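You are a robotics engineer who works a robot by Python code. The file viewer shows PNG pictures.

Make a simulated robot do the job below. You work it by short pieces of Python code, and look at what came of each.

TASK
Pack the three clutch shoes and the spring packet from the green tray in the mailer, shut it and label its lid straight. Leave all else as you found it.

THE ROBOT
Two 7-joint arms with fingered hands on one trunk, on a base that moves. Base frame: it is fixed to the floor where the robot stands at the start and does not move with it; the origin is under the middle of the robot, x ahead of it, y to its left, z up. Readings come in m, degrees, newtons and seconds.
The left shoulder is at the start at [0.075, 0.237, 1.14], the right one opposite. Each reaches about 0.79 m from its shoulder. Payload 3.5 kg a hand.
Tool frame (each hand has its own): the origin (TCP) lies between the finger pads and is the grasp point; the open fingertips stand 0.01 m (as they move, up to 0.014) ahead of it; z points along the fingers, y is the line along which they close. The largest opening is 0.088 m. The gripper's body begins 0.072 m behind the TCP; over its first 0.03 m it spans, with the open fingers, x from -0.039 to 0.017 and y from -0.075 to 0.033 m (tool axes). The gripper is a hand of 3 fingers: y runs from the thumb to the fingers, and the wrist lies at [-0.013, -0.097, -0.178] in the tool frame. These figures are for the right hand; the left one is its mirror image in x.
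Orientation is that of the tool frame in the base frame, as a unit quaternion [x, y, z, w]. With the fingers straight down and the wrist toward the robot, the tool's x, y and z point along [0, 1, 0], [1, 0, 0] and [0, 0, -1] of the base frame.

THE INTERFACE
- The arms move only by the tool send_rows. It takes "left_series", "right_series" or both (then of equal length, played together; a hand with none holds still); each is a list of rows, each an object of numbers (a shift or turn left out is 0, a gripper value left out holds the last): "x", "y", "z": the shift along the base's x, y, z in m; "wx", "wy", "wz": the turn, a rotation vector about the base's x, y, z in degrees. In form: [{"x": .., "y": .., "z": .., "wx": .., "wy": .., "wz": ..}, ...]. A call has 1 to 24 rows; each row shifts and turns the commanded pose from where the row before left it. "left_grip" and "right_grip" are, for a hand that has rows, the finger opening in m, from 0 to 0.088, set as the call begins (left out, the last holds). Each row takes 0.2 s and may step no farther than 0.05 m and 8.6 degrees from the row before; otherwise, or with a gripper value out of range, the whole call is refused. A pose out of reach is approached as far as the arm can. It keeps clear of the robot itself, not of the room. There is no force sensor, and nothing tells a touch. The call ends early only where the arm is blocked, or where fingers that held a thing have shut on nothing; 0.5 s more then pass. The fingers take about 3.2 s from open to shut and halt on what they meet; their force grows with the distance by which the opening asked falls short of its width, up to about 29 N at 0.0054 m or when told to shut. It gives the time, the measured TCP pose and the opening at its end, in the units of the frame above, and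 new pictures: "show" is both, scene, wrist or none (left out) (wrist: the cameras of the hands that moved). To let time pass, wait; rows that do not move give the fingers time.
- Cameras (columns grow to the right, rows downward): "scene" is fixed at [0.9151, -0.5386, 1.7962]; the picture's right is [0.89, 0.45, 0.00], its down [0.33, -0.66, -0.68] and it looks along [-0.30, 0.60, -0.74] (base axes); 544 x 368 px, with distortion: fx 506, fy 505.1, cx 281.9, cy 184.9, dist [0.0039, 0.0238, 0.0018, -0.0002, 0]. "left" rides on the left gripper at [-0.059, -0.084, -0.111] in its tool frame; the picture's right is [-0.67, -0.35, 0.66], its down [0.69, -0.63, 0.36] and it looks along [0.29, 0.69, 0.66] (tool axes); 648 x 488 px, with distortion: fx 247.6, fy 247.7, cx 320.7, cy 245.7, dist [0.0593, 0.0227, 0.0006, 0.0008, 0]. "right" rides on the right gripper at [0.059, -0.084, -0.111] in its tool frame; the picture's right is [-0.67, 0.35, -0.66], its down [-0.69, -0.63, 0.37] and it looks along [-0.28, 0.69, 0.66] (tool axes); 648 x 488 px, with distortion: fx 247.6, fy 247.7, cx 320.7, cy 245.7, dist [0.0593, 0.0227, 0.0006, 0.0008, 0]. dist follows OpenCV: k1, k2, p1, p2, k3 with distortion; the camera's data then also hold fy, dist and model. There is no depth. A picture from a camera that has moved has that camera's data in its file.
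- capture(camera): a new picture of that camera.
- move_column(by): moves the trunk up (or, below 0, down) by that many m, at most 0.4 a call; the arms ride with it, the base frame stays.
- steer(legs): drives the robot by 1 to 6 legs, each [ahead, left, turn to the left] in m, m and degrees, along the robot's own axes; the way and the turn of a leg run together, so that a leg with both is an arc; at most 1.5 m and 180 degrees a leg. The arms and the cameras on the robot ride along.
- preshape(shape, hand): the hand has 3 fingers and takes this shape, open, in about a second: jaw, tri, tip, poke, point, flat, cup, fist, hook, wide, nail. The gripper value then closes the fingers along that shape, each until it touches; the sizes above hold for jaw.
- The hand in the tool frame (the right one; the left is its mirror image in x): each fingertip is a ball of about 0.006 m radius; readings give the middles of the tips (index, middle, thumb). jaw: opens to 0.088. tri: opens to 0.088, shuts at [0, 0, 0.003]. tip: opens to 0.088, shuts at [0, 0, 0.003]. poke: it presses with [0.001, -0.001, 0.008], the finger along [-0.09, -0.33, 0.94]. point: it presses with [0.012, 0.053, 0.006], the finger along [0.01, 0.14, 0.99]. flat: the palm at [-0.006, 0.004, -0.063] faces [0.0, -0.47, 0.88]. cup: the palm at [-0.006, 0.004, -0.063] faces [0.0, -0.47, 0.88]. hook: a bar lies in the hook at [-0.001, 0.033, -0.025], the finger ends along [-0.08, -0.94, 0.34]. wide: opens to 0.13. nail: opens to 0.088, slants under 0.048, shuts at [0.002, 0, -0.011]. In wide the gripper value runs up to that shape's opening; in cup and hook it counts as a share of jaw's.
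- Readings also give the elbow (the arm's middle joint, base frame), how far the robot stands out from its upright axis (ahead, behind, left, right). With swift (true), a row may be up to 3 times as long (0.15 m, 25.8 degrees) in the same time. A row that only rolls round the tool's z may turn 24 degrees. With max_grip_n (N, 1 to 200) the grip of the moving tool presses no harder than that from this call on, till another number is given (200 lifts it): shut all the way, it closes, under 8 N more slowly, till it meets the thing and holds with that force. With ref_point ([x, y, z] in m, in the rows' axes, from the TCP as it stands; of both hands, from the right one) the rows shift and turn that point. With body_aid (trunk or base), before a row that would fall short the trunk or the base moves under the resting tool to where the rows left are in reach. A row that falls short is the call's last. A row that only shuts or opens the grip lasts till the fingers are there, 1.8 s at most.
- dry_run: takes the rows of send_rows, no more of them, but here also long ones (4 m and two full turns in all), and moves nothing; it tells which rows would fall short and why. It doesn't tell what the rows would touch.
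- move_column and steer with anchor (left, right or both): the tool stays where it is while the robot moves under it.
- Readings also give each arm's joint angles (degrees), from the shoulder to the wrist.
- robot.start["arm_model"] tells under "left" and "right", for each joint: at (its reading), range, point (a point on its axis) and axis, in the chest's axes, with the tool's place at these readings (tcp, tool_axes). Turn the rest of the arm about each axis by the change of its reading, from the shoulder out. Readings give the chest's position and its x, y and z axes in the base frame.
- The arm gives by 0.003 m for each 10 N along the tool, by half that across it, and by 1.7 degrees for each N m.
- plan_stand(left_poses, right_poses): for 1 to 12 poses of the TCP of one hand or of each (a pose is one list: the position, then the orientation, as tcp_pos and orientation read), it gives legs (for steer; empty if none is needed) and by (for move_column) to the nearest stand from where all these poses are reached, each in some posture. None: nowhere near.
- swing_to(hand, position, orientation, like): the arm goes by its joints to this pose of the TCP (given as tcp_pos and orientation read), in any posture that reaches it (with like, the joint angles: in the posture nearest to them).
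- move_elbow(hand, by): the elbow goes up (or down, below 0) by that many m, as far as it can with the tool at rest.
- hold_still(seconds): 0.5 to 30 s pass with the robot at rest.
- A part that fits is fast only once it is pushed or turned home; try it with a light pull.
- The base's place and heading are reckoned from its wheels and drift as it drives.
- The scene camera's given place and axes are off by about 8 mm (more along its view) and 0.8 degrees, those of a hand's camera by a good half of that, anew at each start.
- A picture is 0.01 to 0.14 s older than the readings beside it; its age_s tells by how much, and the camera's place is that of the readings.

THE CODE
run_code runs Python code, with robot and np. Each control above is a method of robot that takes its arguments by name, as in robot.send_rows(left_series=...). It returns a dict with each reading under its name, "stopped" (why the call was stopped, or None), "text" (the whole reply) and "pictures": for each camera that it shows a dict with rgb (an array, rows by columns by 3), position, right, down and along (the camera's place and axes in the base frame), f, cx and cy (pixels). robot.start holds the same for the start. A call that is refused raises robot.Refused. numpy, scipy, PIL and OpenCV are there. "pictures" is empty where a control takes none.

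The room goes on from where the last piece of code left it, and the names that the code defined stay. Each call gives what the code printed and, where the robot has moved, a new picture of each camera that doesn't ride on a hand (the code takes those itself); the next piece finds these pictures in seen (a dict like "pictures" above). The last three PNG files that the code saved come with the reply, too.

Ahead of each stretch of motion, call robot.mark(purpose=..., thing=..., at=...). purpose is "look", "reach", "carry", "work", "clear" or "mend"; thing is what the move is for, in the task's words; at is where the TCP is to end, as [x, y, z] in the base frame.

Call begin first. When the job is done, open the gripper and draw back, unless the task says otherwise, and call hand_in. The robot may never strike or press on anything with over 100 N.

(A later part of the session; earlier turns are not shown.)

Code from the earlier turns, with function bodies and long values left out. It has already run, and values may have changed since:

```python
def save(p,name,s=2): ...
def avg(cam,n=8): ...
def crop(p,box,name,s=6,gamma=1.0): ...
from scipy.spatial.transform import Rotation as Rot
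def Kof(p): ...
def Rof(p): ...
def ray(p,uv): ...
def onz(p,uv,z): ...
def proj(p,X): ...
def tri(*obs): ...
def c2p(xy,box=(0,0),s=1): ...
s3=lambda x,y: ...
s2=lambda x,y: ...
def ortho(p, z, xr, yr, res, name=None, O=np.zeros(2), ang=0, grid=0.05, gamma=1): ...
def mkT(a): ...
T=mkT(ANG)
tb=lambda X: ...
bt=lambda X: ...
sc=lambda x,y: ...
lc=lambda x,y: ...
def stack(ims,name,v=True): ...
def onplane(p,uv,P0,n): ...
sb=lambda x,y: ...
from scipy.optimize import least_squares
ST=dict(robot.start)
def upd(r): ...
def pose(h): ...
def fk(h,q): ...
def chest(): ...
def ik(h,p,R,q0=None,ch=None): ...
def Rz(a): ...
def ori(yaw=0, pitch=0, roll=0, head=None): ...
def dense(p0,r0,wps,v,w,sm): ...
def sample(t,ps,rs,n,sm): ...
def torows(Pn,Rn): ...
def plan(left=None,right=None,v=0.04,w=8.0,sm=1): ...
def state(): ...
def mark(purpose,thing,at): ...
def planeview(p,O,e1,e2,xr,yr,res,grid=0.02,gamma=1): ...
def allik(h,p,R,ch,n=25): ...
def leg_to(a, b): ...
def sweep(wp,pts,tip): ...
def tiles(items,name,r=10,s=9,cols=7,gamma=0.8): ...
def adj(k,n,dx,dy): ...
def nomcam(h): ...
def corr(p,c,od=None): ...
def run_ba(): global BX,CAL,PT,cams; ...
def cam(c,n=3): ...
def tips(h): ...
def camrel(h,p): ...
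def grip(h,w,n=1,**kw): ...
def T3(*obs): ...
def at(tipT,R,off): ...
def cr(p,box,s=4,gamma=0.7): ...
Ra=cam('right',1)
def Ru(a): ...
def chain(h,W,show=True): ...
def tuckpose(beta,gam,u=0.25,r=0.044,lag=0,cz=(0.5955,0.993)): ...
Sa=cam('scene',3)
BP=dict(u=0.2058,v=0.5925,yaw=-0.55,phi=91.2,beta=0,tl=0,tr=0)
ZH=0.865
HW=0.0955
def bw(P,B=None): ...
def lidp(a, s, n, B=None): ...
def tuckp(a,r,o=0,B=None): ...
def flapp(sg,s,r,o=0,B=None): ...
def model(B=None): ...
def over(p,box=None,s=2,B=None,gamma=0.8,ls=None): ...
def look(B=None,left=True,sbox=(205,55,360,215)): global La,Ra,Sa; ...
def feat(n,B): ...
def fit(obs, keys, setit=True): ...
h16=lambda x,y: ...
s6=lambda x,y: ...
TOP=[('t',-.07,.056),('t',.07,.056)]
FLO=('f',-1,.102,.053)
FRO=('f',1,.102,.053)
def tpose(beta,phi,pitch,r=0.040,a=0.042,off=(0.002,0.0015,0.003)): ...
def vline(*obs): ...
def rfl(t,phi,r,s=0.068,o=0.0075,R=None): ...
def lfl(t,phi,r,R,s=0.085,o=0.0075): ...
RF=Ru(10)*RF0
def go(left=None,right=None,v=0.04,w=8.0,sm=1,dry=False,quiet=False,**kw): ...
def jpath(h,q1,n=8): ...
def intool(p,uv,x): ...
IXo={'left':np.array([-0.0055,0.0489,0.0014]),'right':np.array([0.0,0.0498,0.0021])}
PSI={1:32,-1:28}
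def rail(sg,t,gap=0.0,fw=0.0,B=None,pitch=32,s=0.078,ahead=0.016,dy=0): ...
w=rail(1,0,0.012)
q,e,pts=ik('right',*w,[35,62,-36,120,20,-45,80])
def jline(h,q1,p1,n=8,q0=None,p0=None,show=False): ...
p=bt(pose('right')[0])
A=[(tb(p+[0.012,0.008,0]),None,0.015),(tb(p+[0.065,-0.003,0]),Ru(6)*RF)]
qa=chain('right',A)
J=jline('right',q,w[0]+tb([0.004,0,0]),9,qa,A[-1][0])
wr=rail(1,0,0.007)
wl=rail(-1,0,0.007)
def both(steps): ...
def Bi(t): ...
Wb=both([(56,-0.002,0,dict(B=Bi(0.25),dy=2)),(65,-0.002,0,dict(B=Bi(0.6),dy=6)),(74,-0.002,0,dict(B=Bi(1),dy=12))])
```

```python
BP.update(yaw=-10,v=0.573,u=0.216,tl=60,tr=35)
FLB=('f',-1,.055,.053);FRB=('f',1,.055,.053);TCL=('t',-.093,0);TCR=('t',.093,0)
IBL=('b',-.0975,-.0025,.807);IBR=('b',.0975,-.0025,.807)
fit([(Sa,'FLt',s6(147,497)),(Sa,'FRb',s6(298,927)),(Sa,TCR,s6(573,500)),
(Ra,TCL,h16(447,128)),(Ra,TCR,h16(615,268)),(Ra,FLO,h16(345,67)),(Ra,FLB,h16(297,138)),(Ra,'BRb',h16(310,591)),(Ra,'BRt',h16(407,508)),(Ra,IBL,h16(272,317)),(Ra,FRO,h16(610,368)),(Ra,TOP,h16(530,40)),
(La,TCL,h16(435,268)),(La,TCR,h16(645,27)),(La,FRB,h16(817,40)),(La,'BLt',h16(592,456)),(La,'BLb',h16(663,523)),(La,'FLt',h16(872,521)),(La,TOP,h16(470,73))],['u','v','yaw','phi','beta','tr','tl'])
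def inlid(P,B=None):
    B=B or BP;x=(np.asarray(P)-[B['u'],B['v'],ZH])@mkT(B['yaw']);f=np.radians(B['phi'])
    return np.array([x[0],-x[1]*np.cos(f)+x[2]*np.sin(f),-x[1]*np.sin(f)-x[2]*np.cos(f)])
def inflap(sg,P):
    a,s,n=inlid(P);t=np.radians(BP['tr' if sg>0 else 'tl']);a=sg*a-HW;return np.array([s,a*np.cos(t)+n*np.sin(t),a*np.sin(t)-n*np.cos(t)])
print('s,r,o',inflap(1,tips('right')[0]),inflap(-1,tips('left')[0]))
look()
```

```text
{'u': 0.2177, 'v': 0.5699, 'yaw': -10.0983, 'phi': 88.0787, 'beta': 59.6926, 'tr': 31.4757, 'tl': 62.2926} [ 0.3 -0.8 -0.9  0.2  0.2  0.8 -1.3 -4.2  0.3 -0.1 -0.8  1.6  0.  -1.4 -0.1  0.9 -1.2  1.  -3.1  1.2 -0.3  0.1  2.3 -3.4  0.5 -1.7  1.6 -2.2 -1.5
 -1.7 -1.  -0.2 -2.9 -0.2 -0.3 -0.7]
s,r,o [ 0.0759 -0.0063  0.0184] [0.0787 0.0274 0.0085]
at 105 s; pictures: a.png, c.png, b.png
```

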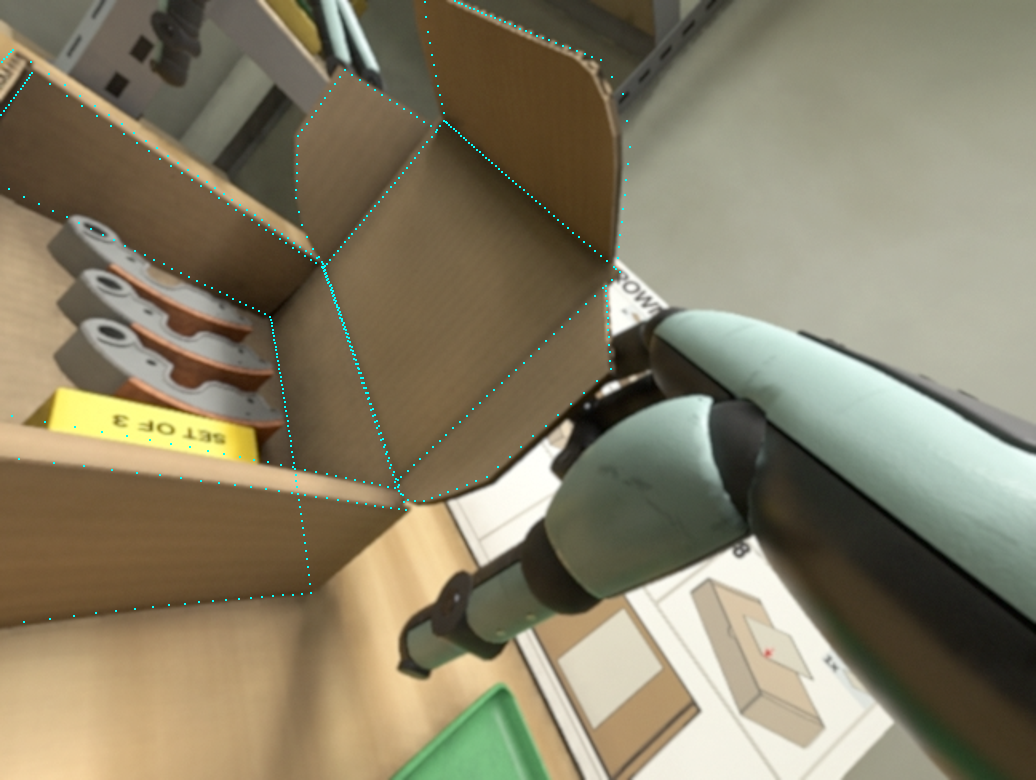

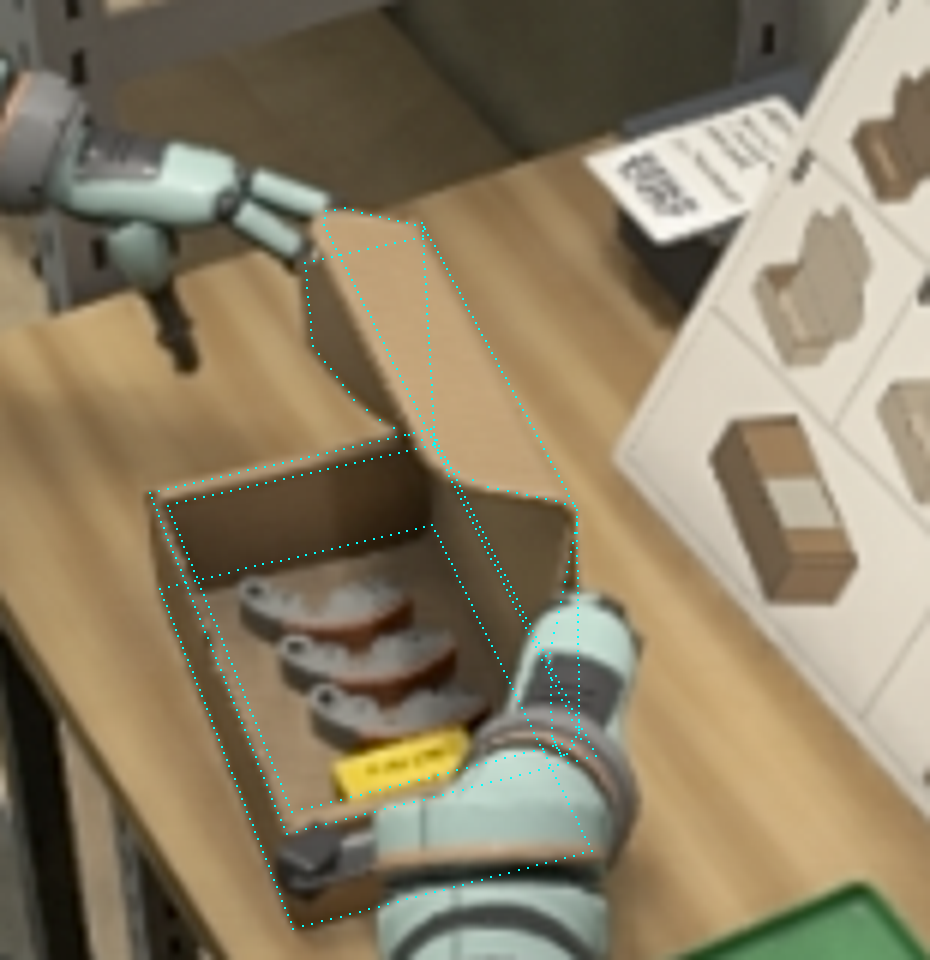

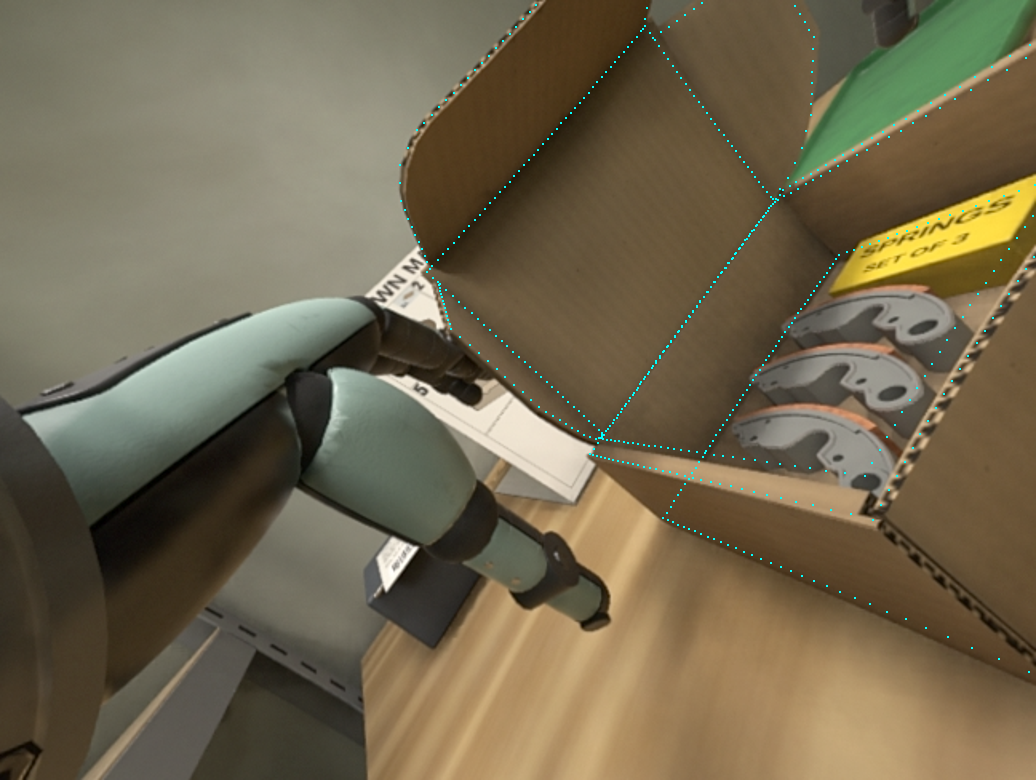

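```python
pr=bt(pose('right')[0]);pl_=bt(pose('left')[0])
WR=[(tb(pr+[0.013,0.004,0]),None,0.008),rail(1,20,0.004,s=0.08),rail(1,22,0.001,s=0.08)]
WL=[(tb(pl_+[-0.011,0.006,0]),None),rail(-1,34,0.003,s=0.08),rail(-1,35,0.001,s=0.08)]
print([bt(w[0]) for w in WR+WL])
mark('mend','side flaps of the mailer',WR[-1][0])
go(left=WL,right=WR,v=0.014,w=6)
BP.update(tl=35,tr=22);look()
```

```text
[array([0.3613, 0.5408, 0.9167]), array([0.3816, 0.5026, 0.9198]), array([0.3778, 0.5005, 0.9197]), array([0.0553, 0.5437, 0.9177]), array([0.0436, 0.5527, 0.9193]), array([0.0457, 0.5508, 0.9193])]
left tcp(t) [0.0445 0.5516 0.9169] y [0.525 0.665 0.531] z [ 0.33   0.417 -0.847] open 0.0869 q [17.2, 16.7, 0.3, 125.8, 64.6, -76.8, 5.1] elb [-0.137  0.194  0.85 ]
right tcp(t) [0.3774 0.5003 0.9196] y [-0.323  0.784  0.53 ] z [-0.202  0.49  -0.848] open 0.0801 q [61.8, 86.6, -82.9, 142.3, -1.9, -56.7, 117.7] elb [0.697 0.247 1.142]
at 107 s; pictures: scene, a.png, c.png, b.png
```

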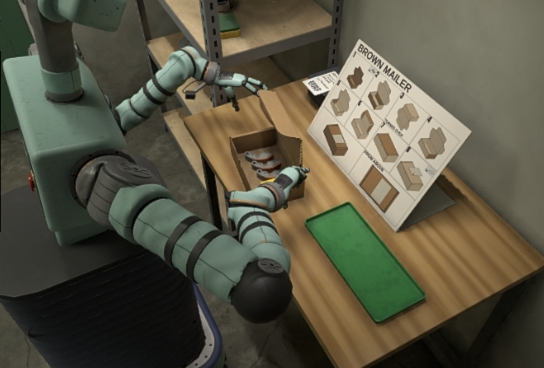

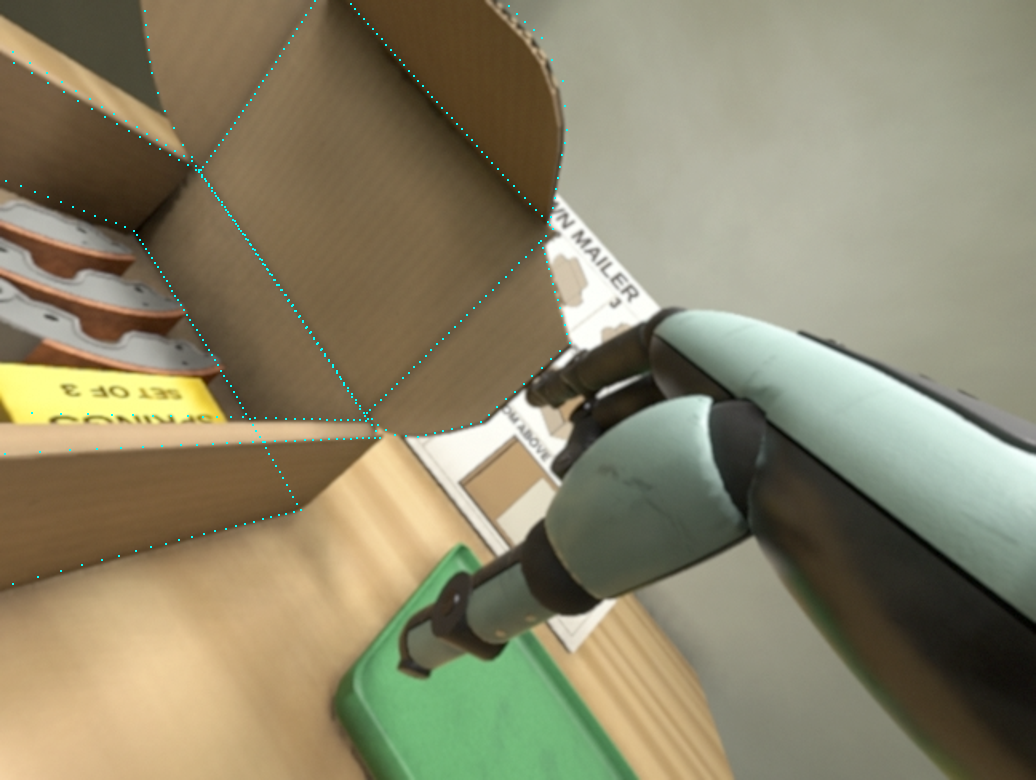

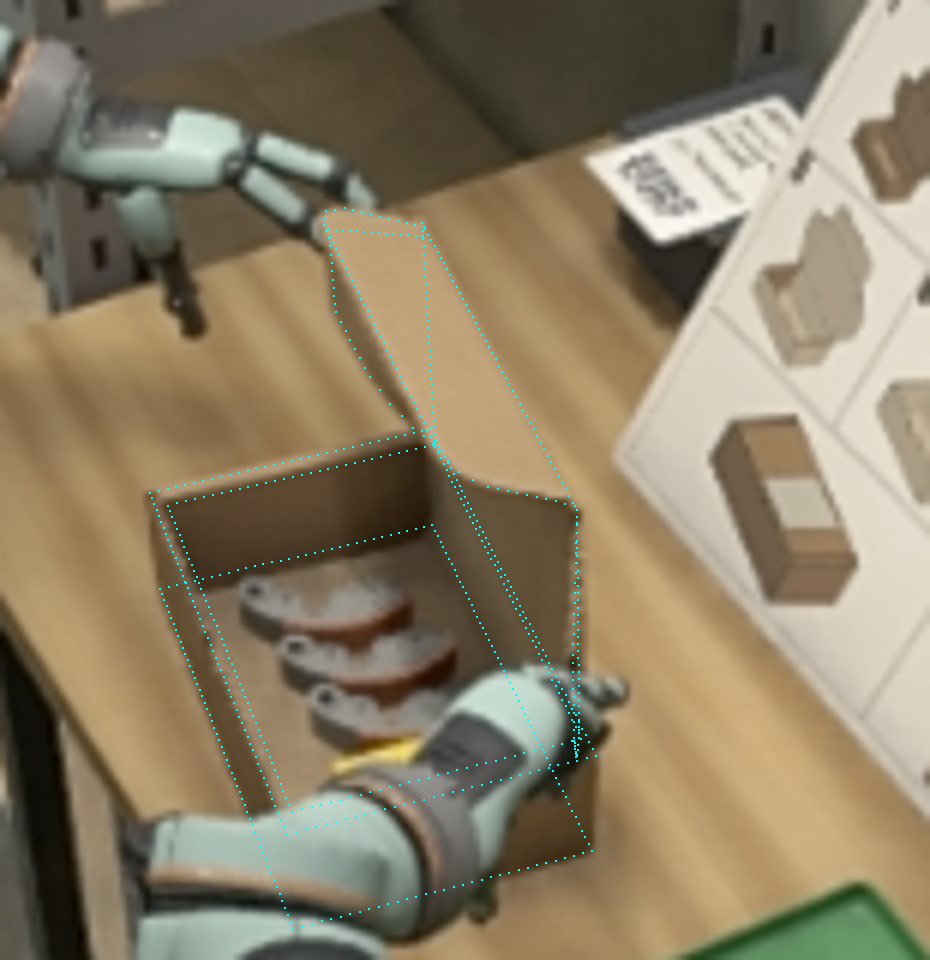

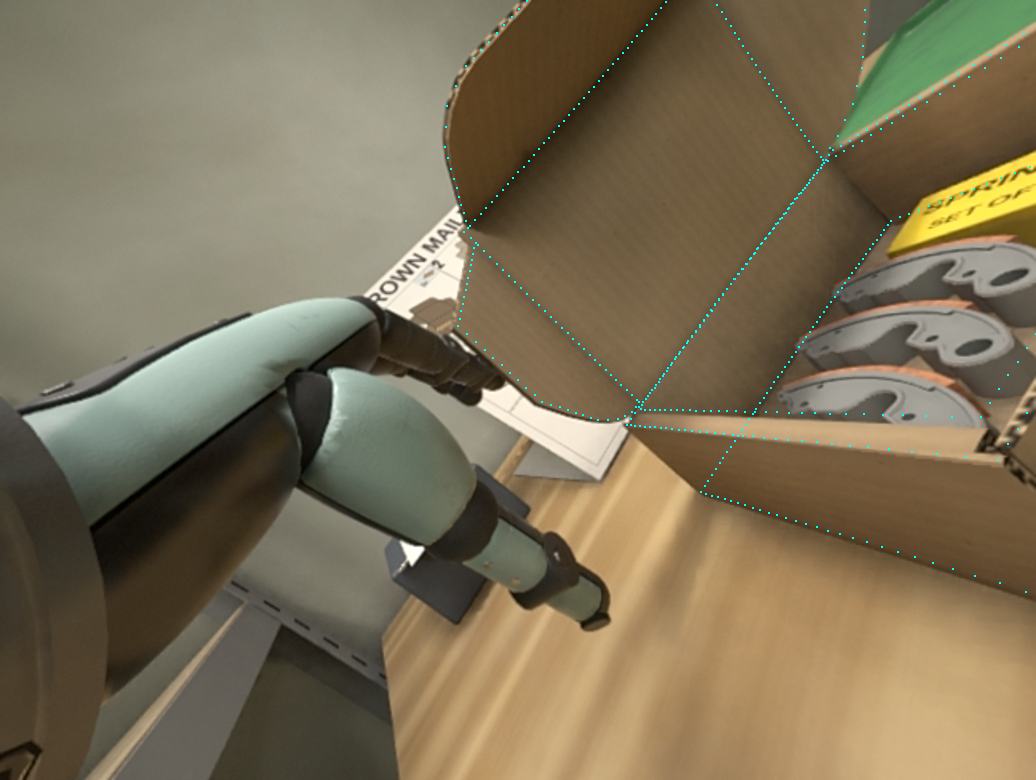

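```python
mark('work','side flaps of the mailer',rail(1,70,0)[0])
r=upd(robot.move_column(by=0.08,anchor='both'));state();print(ST['chest position'],ST['chest axes'],bt(ST['chest position']))
def tipf(sg,t,phi,r=0.036,s=0.08,o=0.006,dy=0,pitch=32):
    B=dict(BP,tr=t,tl=t,phi=phi);h='right' if sg>0 else 'left';R=ori(B['yaw']+sg*(PSI[sg]+dy),pitch)
    return at(flapp(sg,s,r,o,B),R,IXo[h]),R
WR=[rail(1,t,g,s=0.08) for t,g in [(35,-0.001),(50,-0.002),(62,-0.002),(72,-0.002)]]+[tipf(1,82,88,dy=7)]
WL=[rail(-1,t,g,s=0.08) for t,g in [(42,-0.001),(52,-0.002),(62,-0.002),(72,-0.002)]]+[tipf(-1,82,88,dy=7)]
chain('right',WR+[tipf(1,97,88,dy=20),tipf(1,97,45,dy=20)]);chain('left',WL+[tipf(-1,97,88,dy=20),tipf(-1,97,45,dy=20)])
```

```text
left tcp(t) [0.0462 0.5509 0.9175] y [0.526 0.664 0.531] z [ 0.33   0.416 -0.847] open 0.0855 q [9.4, 12.3, -2.5, 110.7, 63.5, -61.8, -15.4] elb [-0.118  0.149  0.924]
right tcp(t) [0.3774 0.5003 0.9196] y [-0.324  0.783  0.53 ] z [-0.203  0.49  -0.848] open 0.0801 q [50.9, 73.8, -86.7, 126.7, -16.9, -53.4, 123.2] elb [0.682 0.243 1.168]
[0.1771, -0.0647, 1.2177] [[0.5856, 0.8074, -0.0724], [-0.8095, 0.5871, 0.0004], [0.0429, 0.0583, 0.9974]] [0.1818 0.0499 1.2177]
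[0.369 0.491 0.919] [ 50.  73. -87. 128. -15. -57. 122.] err 0.0 elb [0.68 0.24 1.16] wr [0.446 0.332 1.019]
[0.357 0.482 0.919] [ 50.  71. -87. 130. -14. -60. 122.] err 0.0 elb [0.68 0.25 1.15] wr [0.434 0.323 1.019]
[0.347 0.477 0.919] [ 50.  69. -87. 131. -12. -63. 121.] err 0.0 elb [0.67 0.25 1.15] wr [0.424 0.318 1.018]
[0.338 0.475 0.919] [ 50.  68. -87. 131. -11. -65. 120.] err 0.0 elb [0.67 0.26 1.14] wr [0.415 0.316 1.018]
[0.337 0.476 0.919] [ 52.  71. -89. 129. -18. -53. 120.] err 0.0 elb [0.67 0.25 1.16] wr [0.433 0.328 1.019]
[0.335 0.482 0.919] [ 53.  73. -87. 123. -36. -30. 122.] err 0.0 elb [0.68 0.25 1.17] wr [0.463 0.359 1.019]
[0.328 0.44  0.871] [ 44.  69. -88. 122. -43. -36. 124.] err 0.0 elb [0.68 0.23 1.13] wr [0.455 0.317 0.971]
[0.05  0.544 0.919] [  9.  11.  -3. 112.  62. -62. -15.] err 0.0 elb [-0.11  0.15  0.92] wr [-0.068  0.413  1.019]
[0.057 0.536 0.919] [  7.  10.  -4. 113.  61. -62. -14.] err 0.0 elb [-0.11  0.14  0.92] wr [-0.062  0.405  1.018]
[0.063 0.53  0.919] [  6.  10.  -5. 115.  59. -62. -13.] err 0.0 elb [-0.1   0.13  0.92] wr [-0.056  0.399  1.018]
[0.071 0.524 0.919] [  6.   8.  -5. 116.  58. -63. -13.] err 0.0 elb [-0.1   0.13  0.92] wr [-0.048  0.393  1.018]
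[0.073 0.526 0.919] [  9.  13.  -6. 112.  68. -64. -18.] err 0.0 elb [-0.12  0.14  0.93] wr [-0.061  0.41   1.019]
[0.077 0.531 0.919] [ 15.  19.  -6. 104.  87. -69. -28.] err 0.0 elb [-0.15  0.18  0.94] wr [-0.08   0.448  1.018]
[0.069 0.488 0.871] [  5.  17.  -6. 106.  88. -67. -37.] err 0.0 elb [-0.14  0.13  0.93] wr [-0.087  0.406  0.971]
at 109 s; pictures: scene
```

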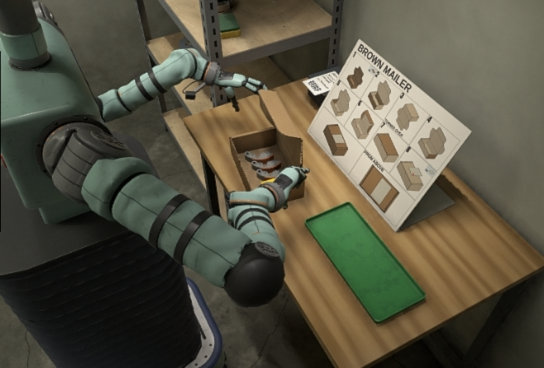

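```python
mark('work','side flaps of the mailer',WR[-1][0])
go(left=WL,right=WR,v=0.008,w=5)
BP.update(tl=82,tr=82);print('s,r,o',inflap(1,tips('right')[0]),inflap(-1,tips('left')[0]),ST['right_fingertips'][0],ST['left_fingertips'][0]);look()
```

```text
left tcp(t) [0.0717 0.526  0.9201] y [0.6  0.6  0.53] z [ 0.373  0.376 -0.848] open 0.0861 q [8.6, 17.2, -8.5, 113.1, 67.3, -60.1, -15.3] elb [-0.142  0.145  0.932]
right tcp(t) [0.3371 0.4758 0.9195] y [-0.406  0.745  0.53 ] z [-0.249  0.468 -0.848] open 0.0814 q [50.9, 70.5, -87.8, 129.6, -17.3, -53.7, 118.8] elb [0.669 0.25  1.157]
s,r,o [0.0808 0.0369 0.0074] [0.0799 0.036  0.0073] [-0.0006, 0.0493, 0.0012] [-0.0051, 0.0482, 0.0023]
at 111 s; pictures: scene, a.png, c.png, b.png
```

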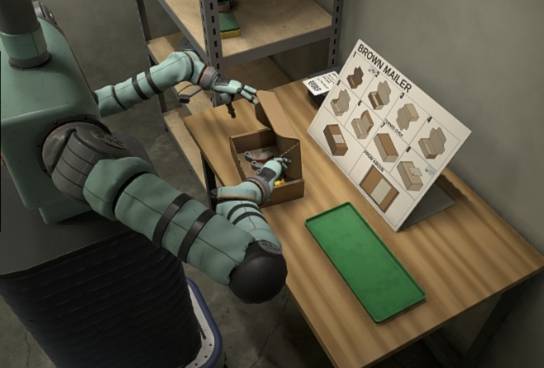

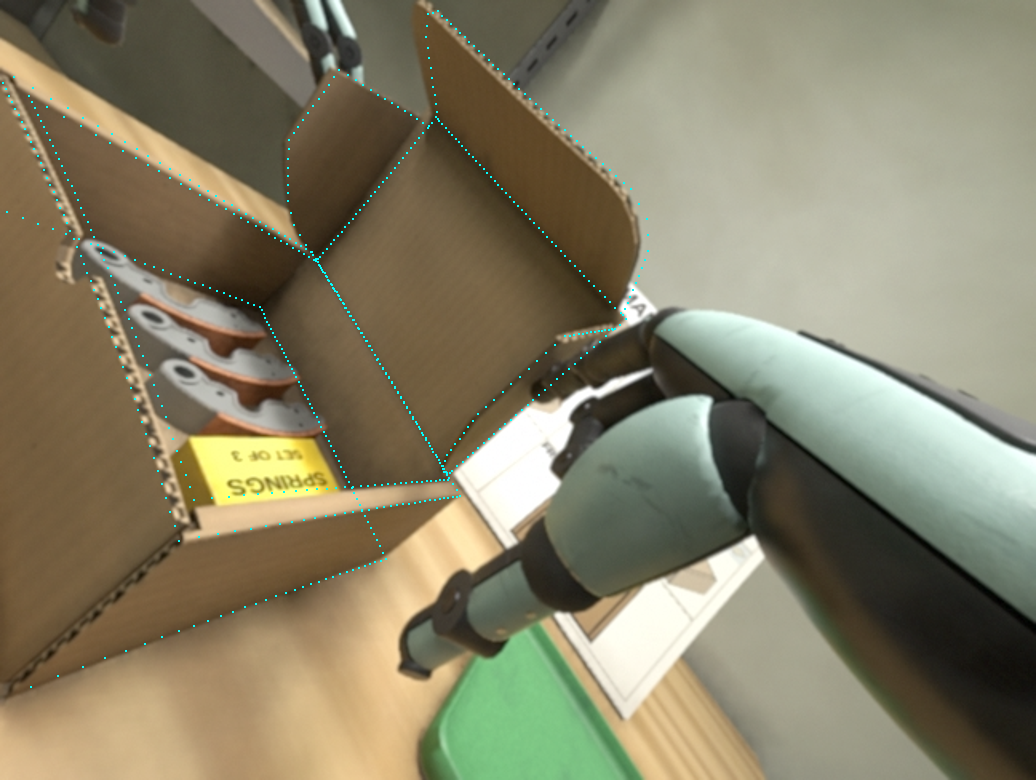

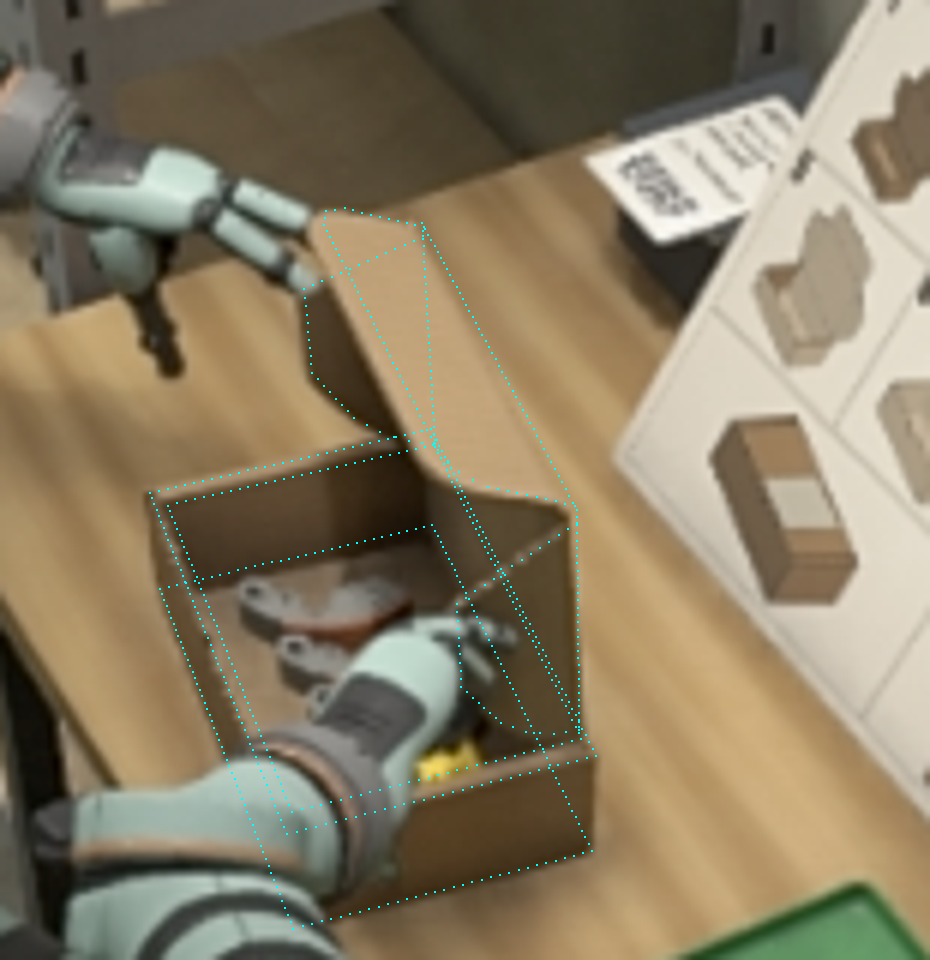

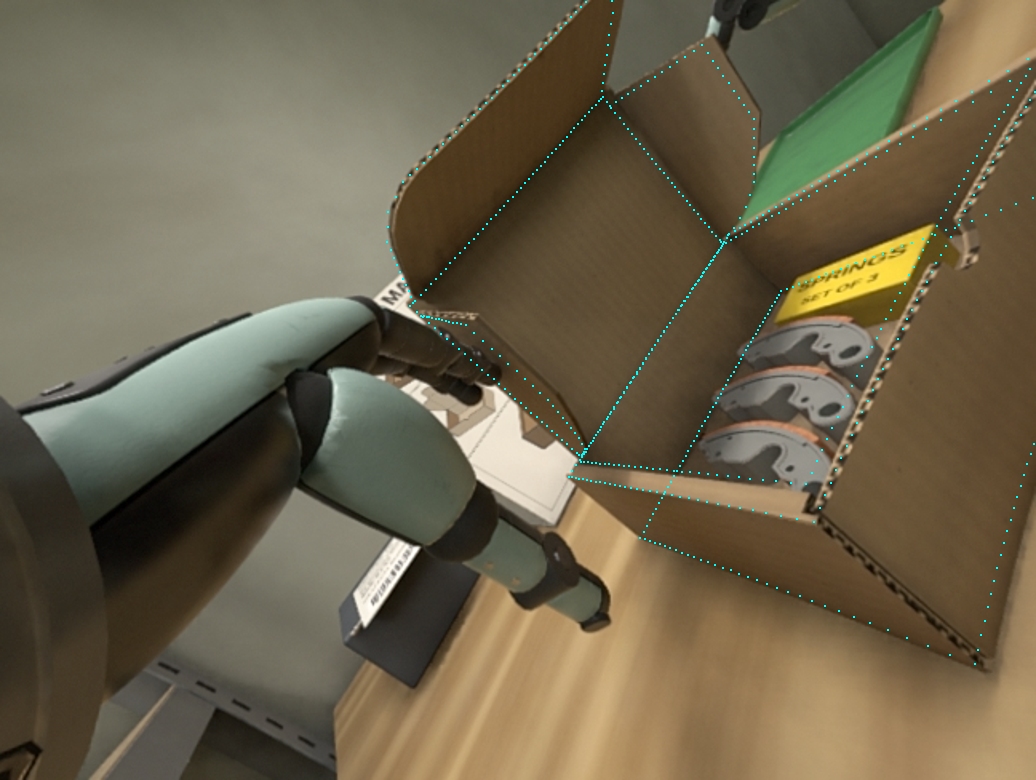

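```python
def both2(steps): return {('right' if sg>0 else 'left'):[tipf(sg,t,f,dy=dy) for t,f,dy in steps] for sg in (1,-1)}
Wb=both2([(90,87,13),(96,82,18),(99,74,21),(101,65,22)])
mark('work','lid of the mailer',tipf(1,102,42,dy=22)[0])
go(**Wb,v=0.007,w=4)
BP.update(tl=101,tr=101,phi=65);print('s,r,o',inflap(1,tips('right')[0]),inflap(-1,tips('left')[0]),ST['right_fingertips'][0],ST['left_fingertips'][0]);look()
```

```text
left tcp(t) [0.0722 0.5033 0.8974] y [0.737 0.418 0.532] z [ 0.462  0.264 -0.847] open 0.0871 q [10.4, 24.6, -11.1, 106.1, 91.0, -62.3, -33.1] elb [-0.176  0.157  0.944]
right tcp(t) [0.3303 0.4565 0.8979] y [-0.588  0.612  0.529] z [-0.372  0.376 -0.849] open 0.0832 q [48.4, 72.3, -87.4, 123.7, -41.9, -30.6, 123.6] elb [0.679 0.238 1.155]
s,r,o [0.08   0.0356 0.0073] [0.0789 0.0379 0.0081] [0.0002, 0.0493, 0.0022] [-0.0051, 0.0474, 0.0029]
at 113 s; pictures: scene, a.png, c.png, b.png
```

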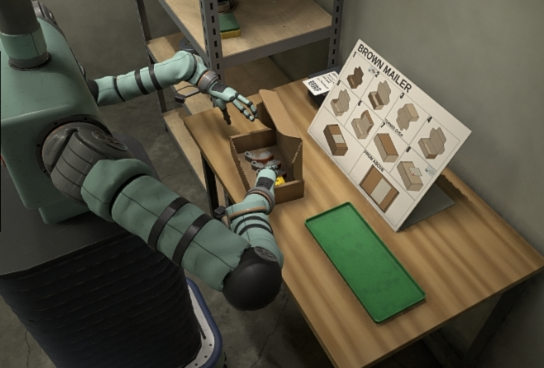

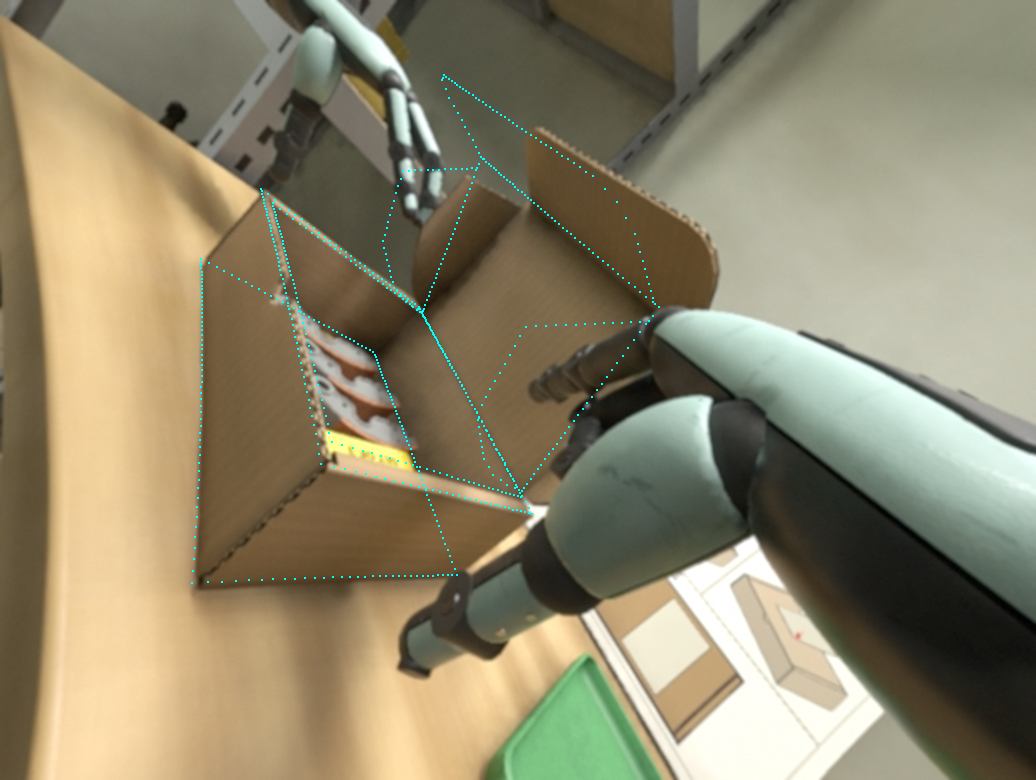

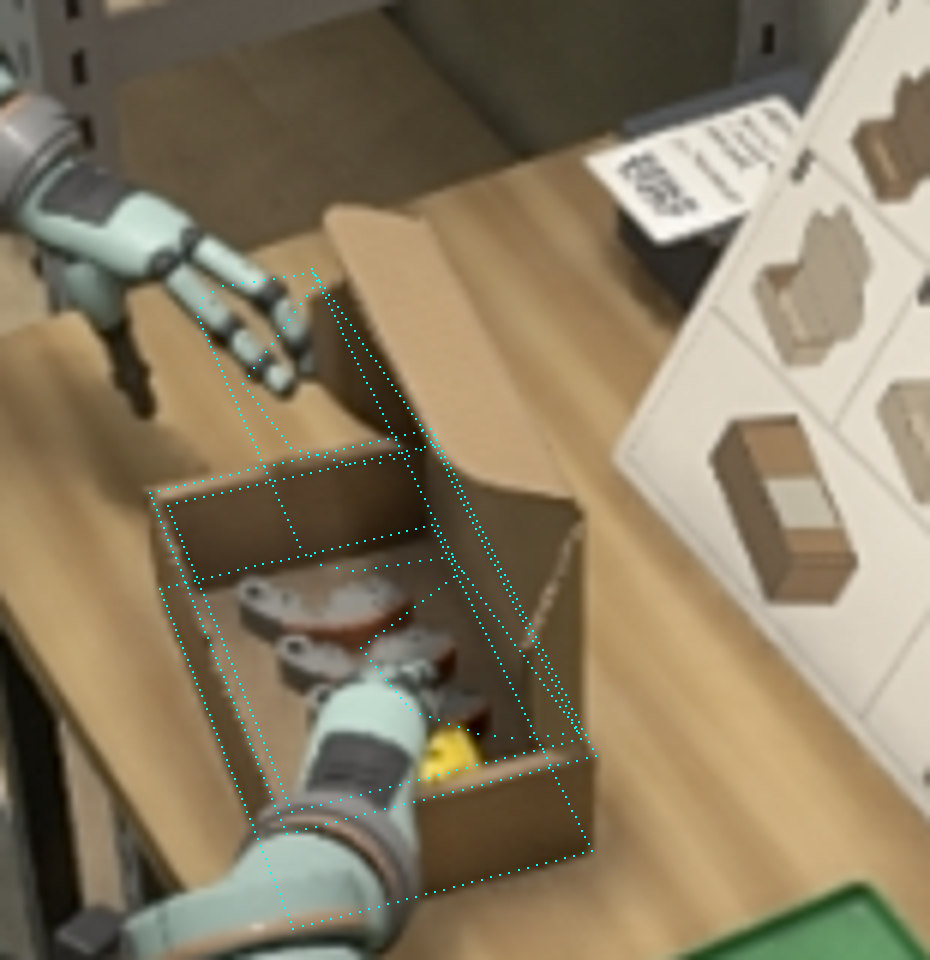

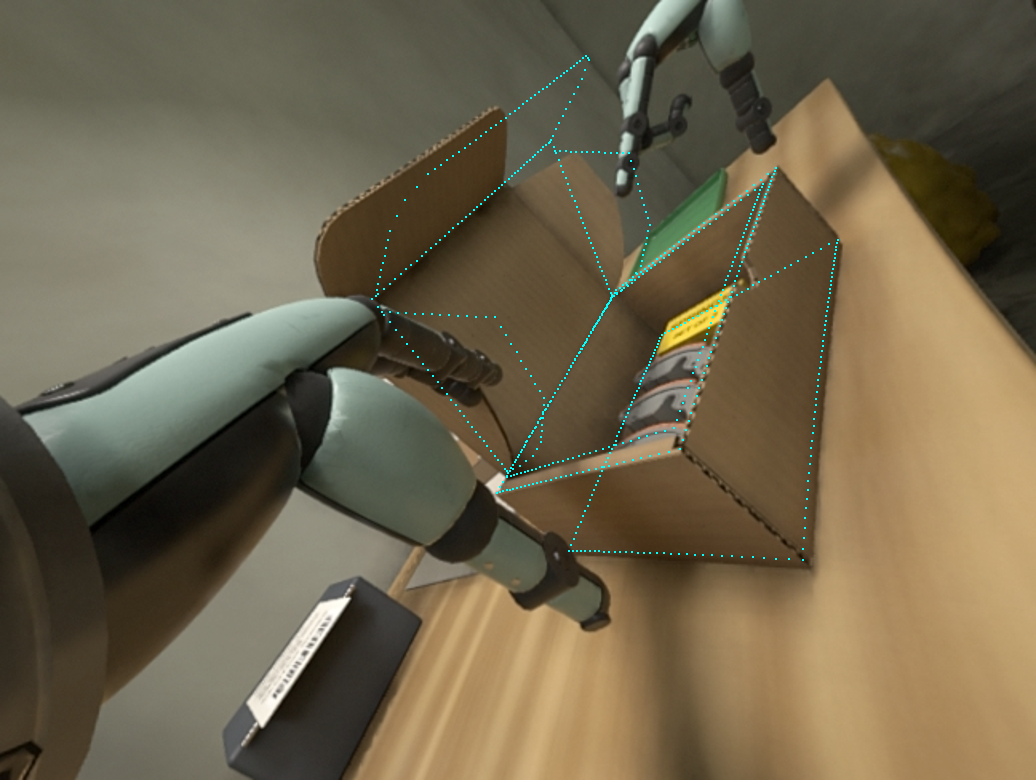

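```python
BP.update(phi=88,tl=88,tr=50)
fit([(Sa,'FLt',s6(147,497)),(Sa,'BRb',s6(594,850)),(Sa,TCR,s6(578,502)),(Sa,FRO,s6(524,648)),
(Ra,TCL,h16(528,203)),(Ra,FLO,h16(469,177)),(Ra,'FLt',h16(262,190)),(Ra,'FLb',h16(201,262)),(Ra,'FRb',h16(197,588)),(Ra,'FRt',h16(328,470)),(Ra,TOP,h16(620,175)),
(La,TCR,h16(504,180)),(La,FRO,h16(574,151)),(La,'FLb',h16(811,568)),(La,'FLt',h16(679,453)),(La,'FRt',h16(778,166)),(La,'FRb',h16(841,240)),(La,TOP,h16(420,157))],['u','v','yaw','phi','beta','tr','tl'])
print('left tips',inflap(-1,tips('left')[0]),inflap(-1,tips('left')[1]))
def dual(t,phi,chi=35,gap=0.0,lift=0.0,ai=0.058,ri=0.014,s=0.085,r=0.039,beta=None):
    B=dict(BP,phi=phi,tr=98,beta=beta or BP['beta']);I=tuckp(ai,ri,0.0075,B);Th=flapp(1,s,r,0.007,B)
    y=(I-Th);D=np.linalg.norm(y);y/=D;a=mkT(B['yaw'])@[1,0,0];zi=-a+y*(y@a);zi/=np.linalg.norm(zi);zf=np.cross(zi,y);zf*=np.sign(zf[1])
    z=np.cos(np.radians(chi))*zi+np.sin(np.radians(chi))*zf;R=Rot.from_matrix(T@np.array([np.cross(y,z),y,z]).T)
    P_=flapp(1,s+lift,r,0.007+gap,dict(B,tr=t));dual.D=D
    return at(P_,R,[0,-D/2,0.003]),R
for chi in (25,40,52):
    W=[(tb([0.385,0.46,0.965]),ori(42,50)),dual(BP['tr'],BP['phi'],chi,0.006,0.006),dual(98,88,chi),dual(98,65,chi),dual(98,42,chi)]
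    print(chi,dual.D,bt(W[2][1].as_matrix().T).round(2));chain('right',W);go(right=W,dry=True)
```

```text
{'u': 0.2189, 'v': 0.5704, 'yaw': -9.868, 'phi': 88.0128, 'beta': 61.2619, 'tr': 44.6208, 'tl': 98.413} [ 0.6 -0.5  0.2  0.3 -0.1  0.7 -0.1 -0.1  1.5 -2.  -0.5  0.5 -0.6 -0.2  0.2 -1.5 -0.9 -0.4 -1.8 -1.1  0.3 -0.3  2.3  0.9  0.8 -5.9 -8.   0.5 -4.9
 -2.6  1.4 -3.8 -0.5 -0.4]
left tips [0.0575 0.0658 0.0118] [0.058  0.0522 0.0183]
25 0.07515464117547432 [[-0.51 -0.83  0.21]
 [-0.45  0.47  0.76]
 [-0.73  0.3  -0.61]]
[0.385 0.46  0.965] [ 38.  83. -80. 123. -82. -42. 167.] err 0.0 elb [0.71 0.19 1.18] wr [0.527 0.321 1.005]
[0.331 0.543 0.986] [ 39.  68. -59. 112. -90. -11. 171.] err 37.9 elb [0.68 0.23 1.13] wr [0.478 0.42  1.04 ]
[0.293 0.529 0.979] [ 42.  64. -64. 112. -90. -14. 171.] err 25.5 elb [0.66 0.25 1.12] wr [0.452 0.416 1.027]
[0.285 0.487 0.959] [ 59.  65. -98. 110. -90. -53. 171.] err 7.9 elb [0.65 0.28 1.16] wr [0.458 0.383 0.971]
[0.28  0.456 0.924] [  55.   58. -105.  102.  -96.  -71.  160.] err 0.0 elb [0.63 0.29 1.12] wr [0.459 0.363 0.906]
13 rows; every row is in reach
right fingertips at the last pose, as now bent (base frame): [[0.463, 0.221, 0.962], [0.504, 0.176, 0.936], [0.519, 0.203, 0.883]]
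40 0.07515464117547432 [[-0.68 -0.73  0.05]
 [-0.45  0.47  0.76]
 [-0.58  0.5  -0.64]]
[0.385 0.46  0.965] [ 38.  83. -80. 123. -82. -42. 167.] err 0.0 elb [0.71 0.19 1.18] wr [0.527 0.321 1.005]
[0.331 0.543 0.986] [ 43.  70. -67. 111. -90. -22. 171.] err 0.7 elb [0.68 0.24 1.14] wr [0.485 0.417 1.026]
[0.292 0.528 0.979] [ 44.  65. -70. 114. -71. -24. 151.] err 0.0 elb [0.66 0.25 1.13] wr [0.447 0.403 1.019]
[0.285 0.486 0.959] [ 36.  62. -74. 114. -90. -43. 148.] err 0.0 elb [0.66 0.23 1.09] wr [0.438 0.353 0.958]
[0.28  0.456 0.923] [  31.   54.  -79.  102. -106.  -63.  147.] err 0.0 elb [0.64 0.22 1.05] wr [0.434 0.331 0.881]
13 rows; every row is in reach
right fingertips at the last pose, as now bent (base frame): [[0.463, 0.221, 0.962], [0.495, 0.172, 0.931], [0.519, 0.203, 0.883]]
52 0.07515464117547432 [[-0.79 -0.61 -0.09]
 [-0.45  0.47  0.76]
 [-0.42  0.64 -0.64]]
[0.385 0.46  0.965] [ 38.  83. -80. 123. -82. -42. 167.] err 0.0 elb [0.71 0.19 1.18] wr [0.527 0.321 1.005]
[0.33  0.542 0.986] [ 51.  70. -80. 118. -54. -39. 139.] err 0.0 elb [0.67 0.25 1.16] wr [0.459 0.391 1.027]
[0.292 0.528 0.979] [ 52.  65. -82. 120. -45. -45. 130.] err 0.0 elb [0.66 0.27 1.14] wr [0.42  0.376 1.02 ]
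[0.284 0.486 0.958] [ 42.  59. -86. 116. -69. -63. 132.] err 0.0 elb [0.65 0.25 1.09] wr [0.412 0.328 0.946]
[0.279 0.456 0.923] [ 36.  50. -90. 100. -89. -81. 135.] err 0.0 elb [0.62 0.24 1.04] wr [0.409 0.313 0.86 ]
13 rows; every row is in reach
right fingertips at the last pose, as now bent (base frame): [[0.462, 0.221, 0.962], [0.488, 0.171, 0.926], [0.518, 0.203, 0.882]]
at 113 s; pictures: scene
```

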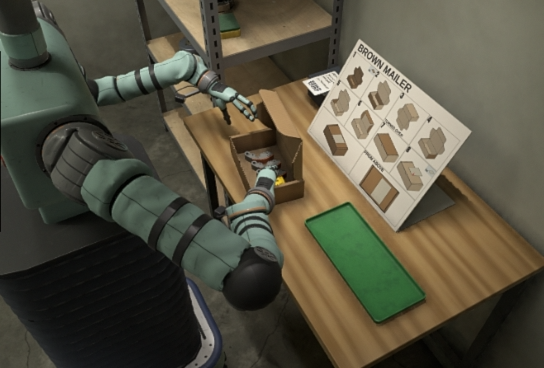

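```python
fit([(La,[('f',-1,.055,.053),('f',-1,.025,.036)],h16(497,415)),(La,[('f',-1,.025,.036),('f',-1,.014,.025)],h16(510,450))],['tl'])
print('left tips',inflap(-1,tips('left')[0]),inflap(-1,tips('left')[1]))
over(La,(230,180,400,330),6,gamma=0.6).save('a.png');over(Ra,(220,80,370,220),6,gamma=0.6).save('b.png')
```

```text
{'tl': 89.5638} [-0.4  1.3]
left tips [0.0575 0.0668 0.0016] [0.058  0.0544 0.01  ]
at 113 s; pictures: a.png, b.png
```

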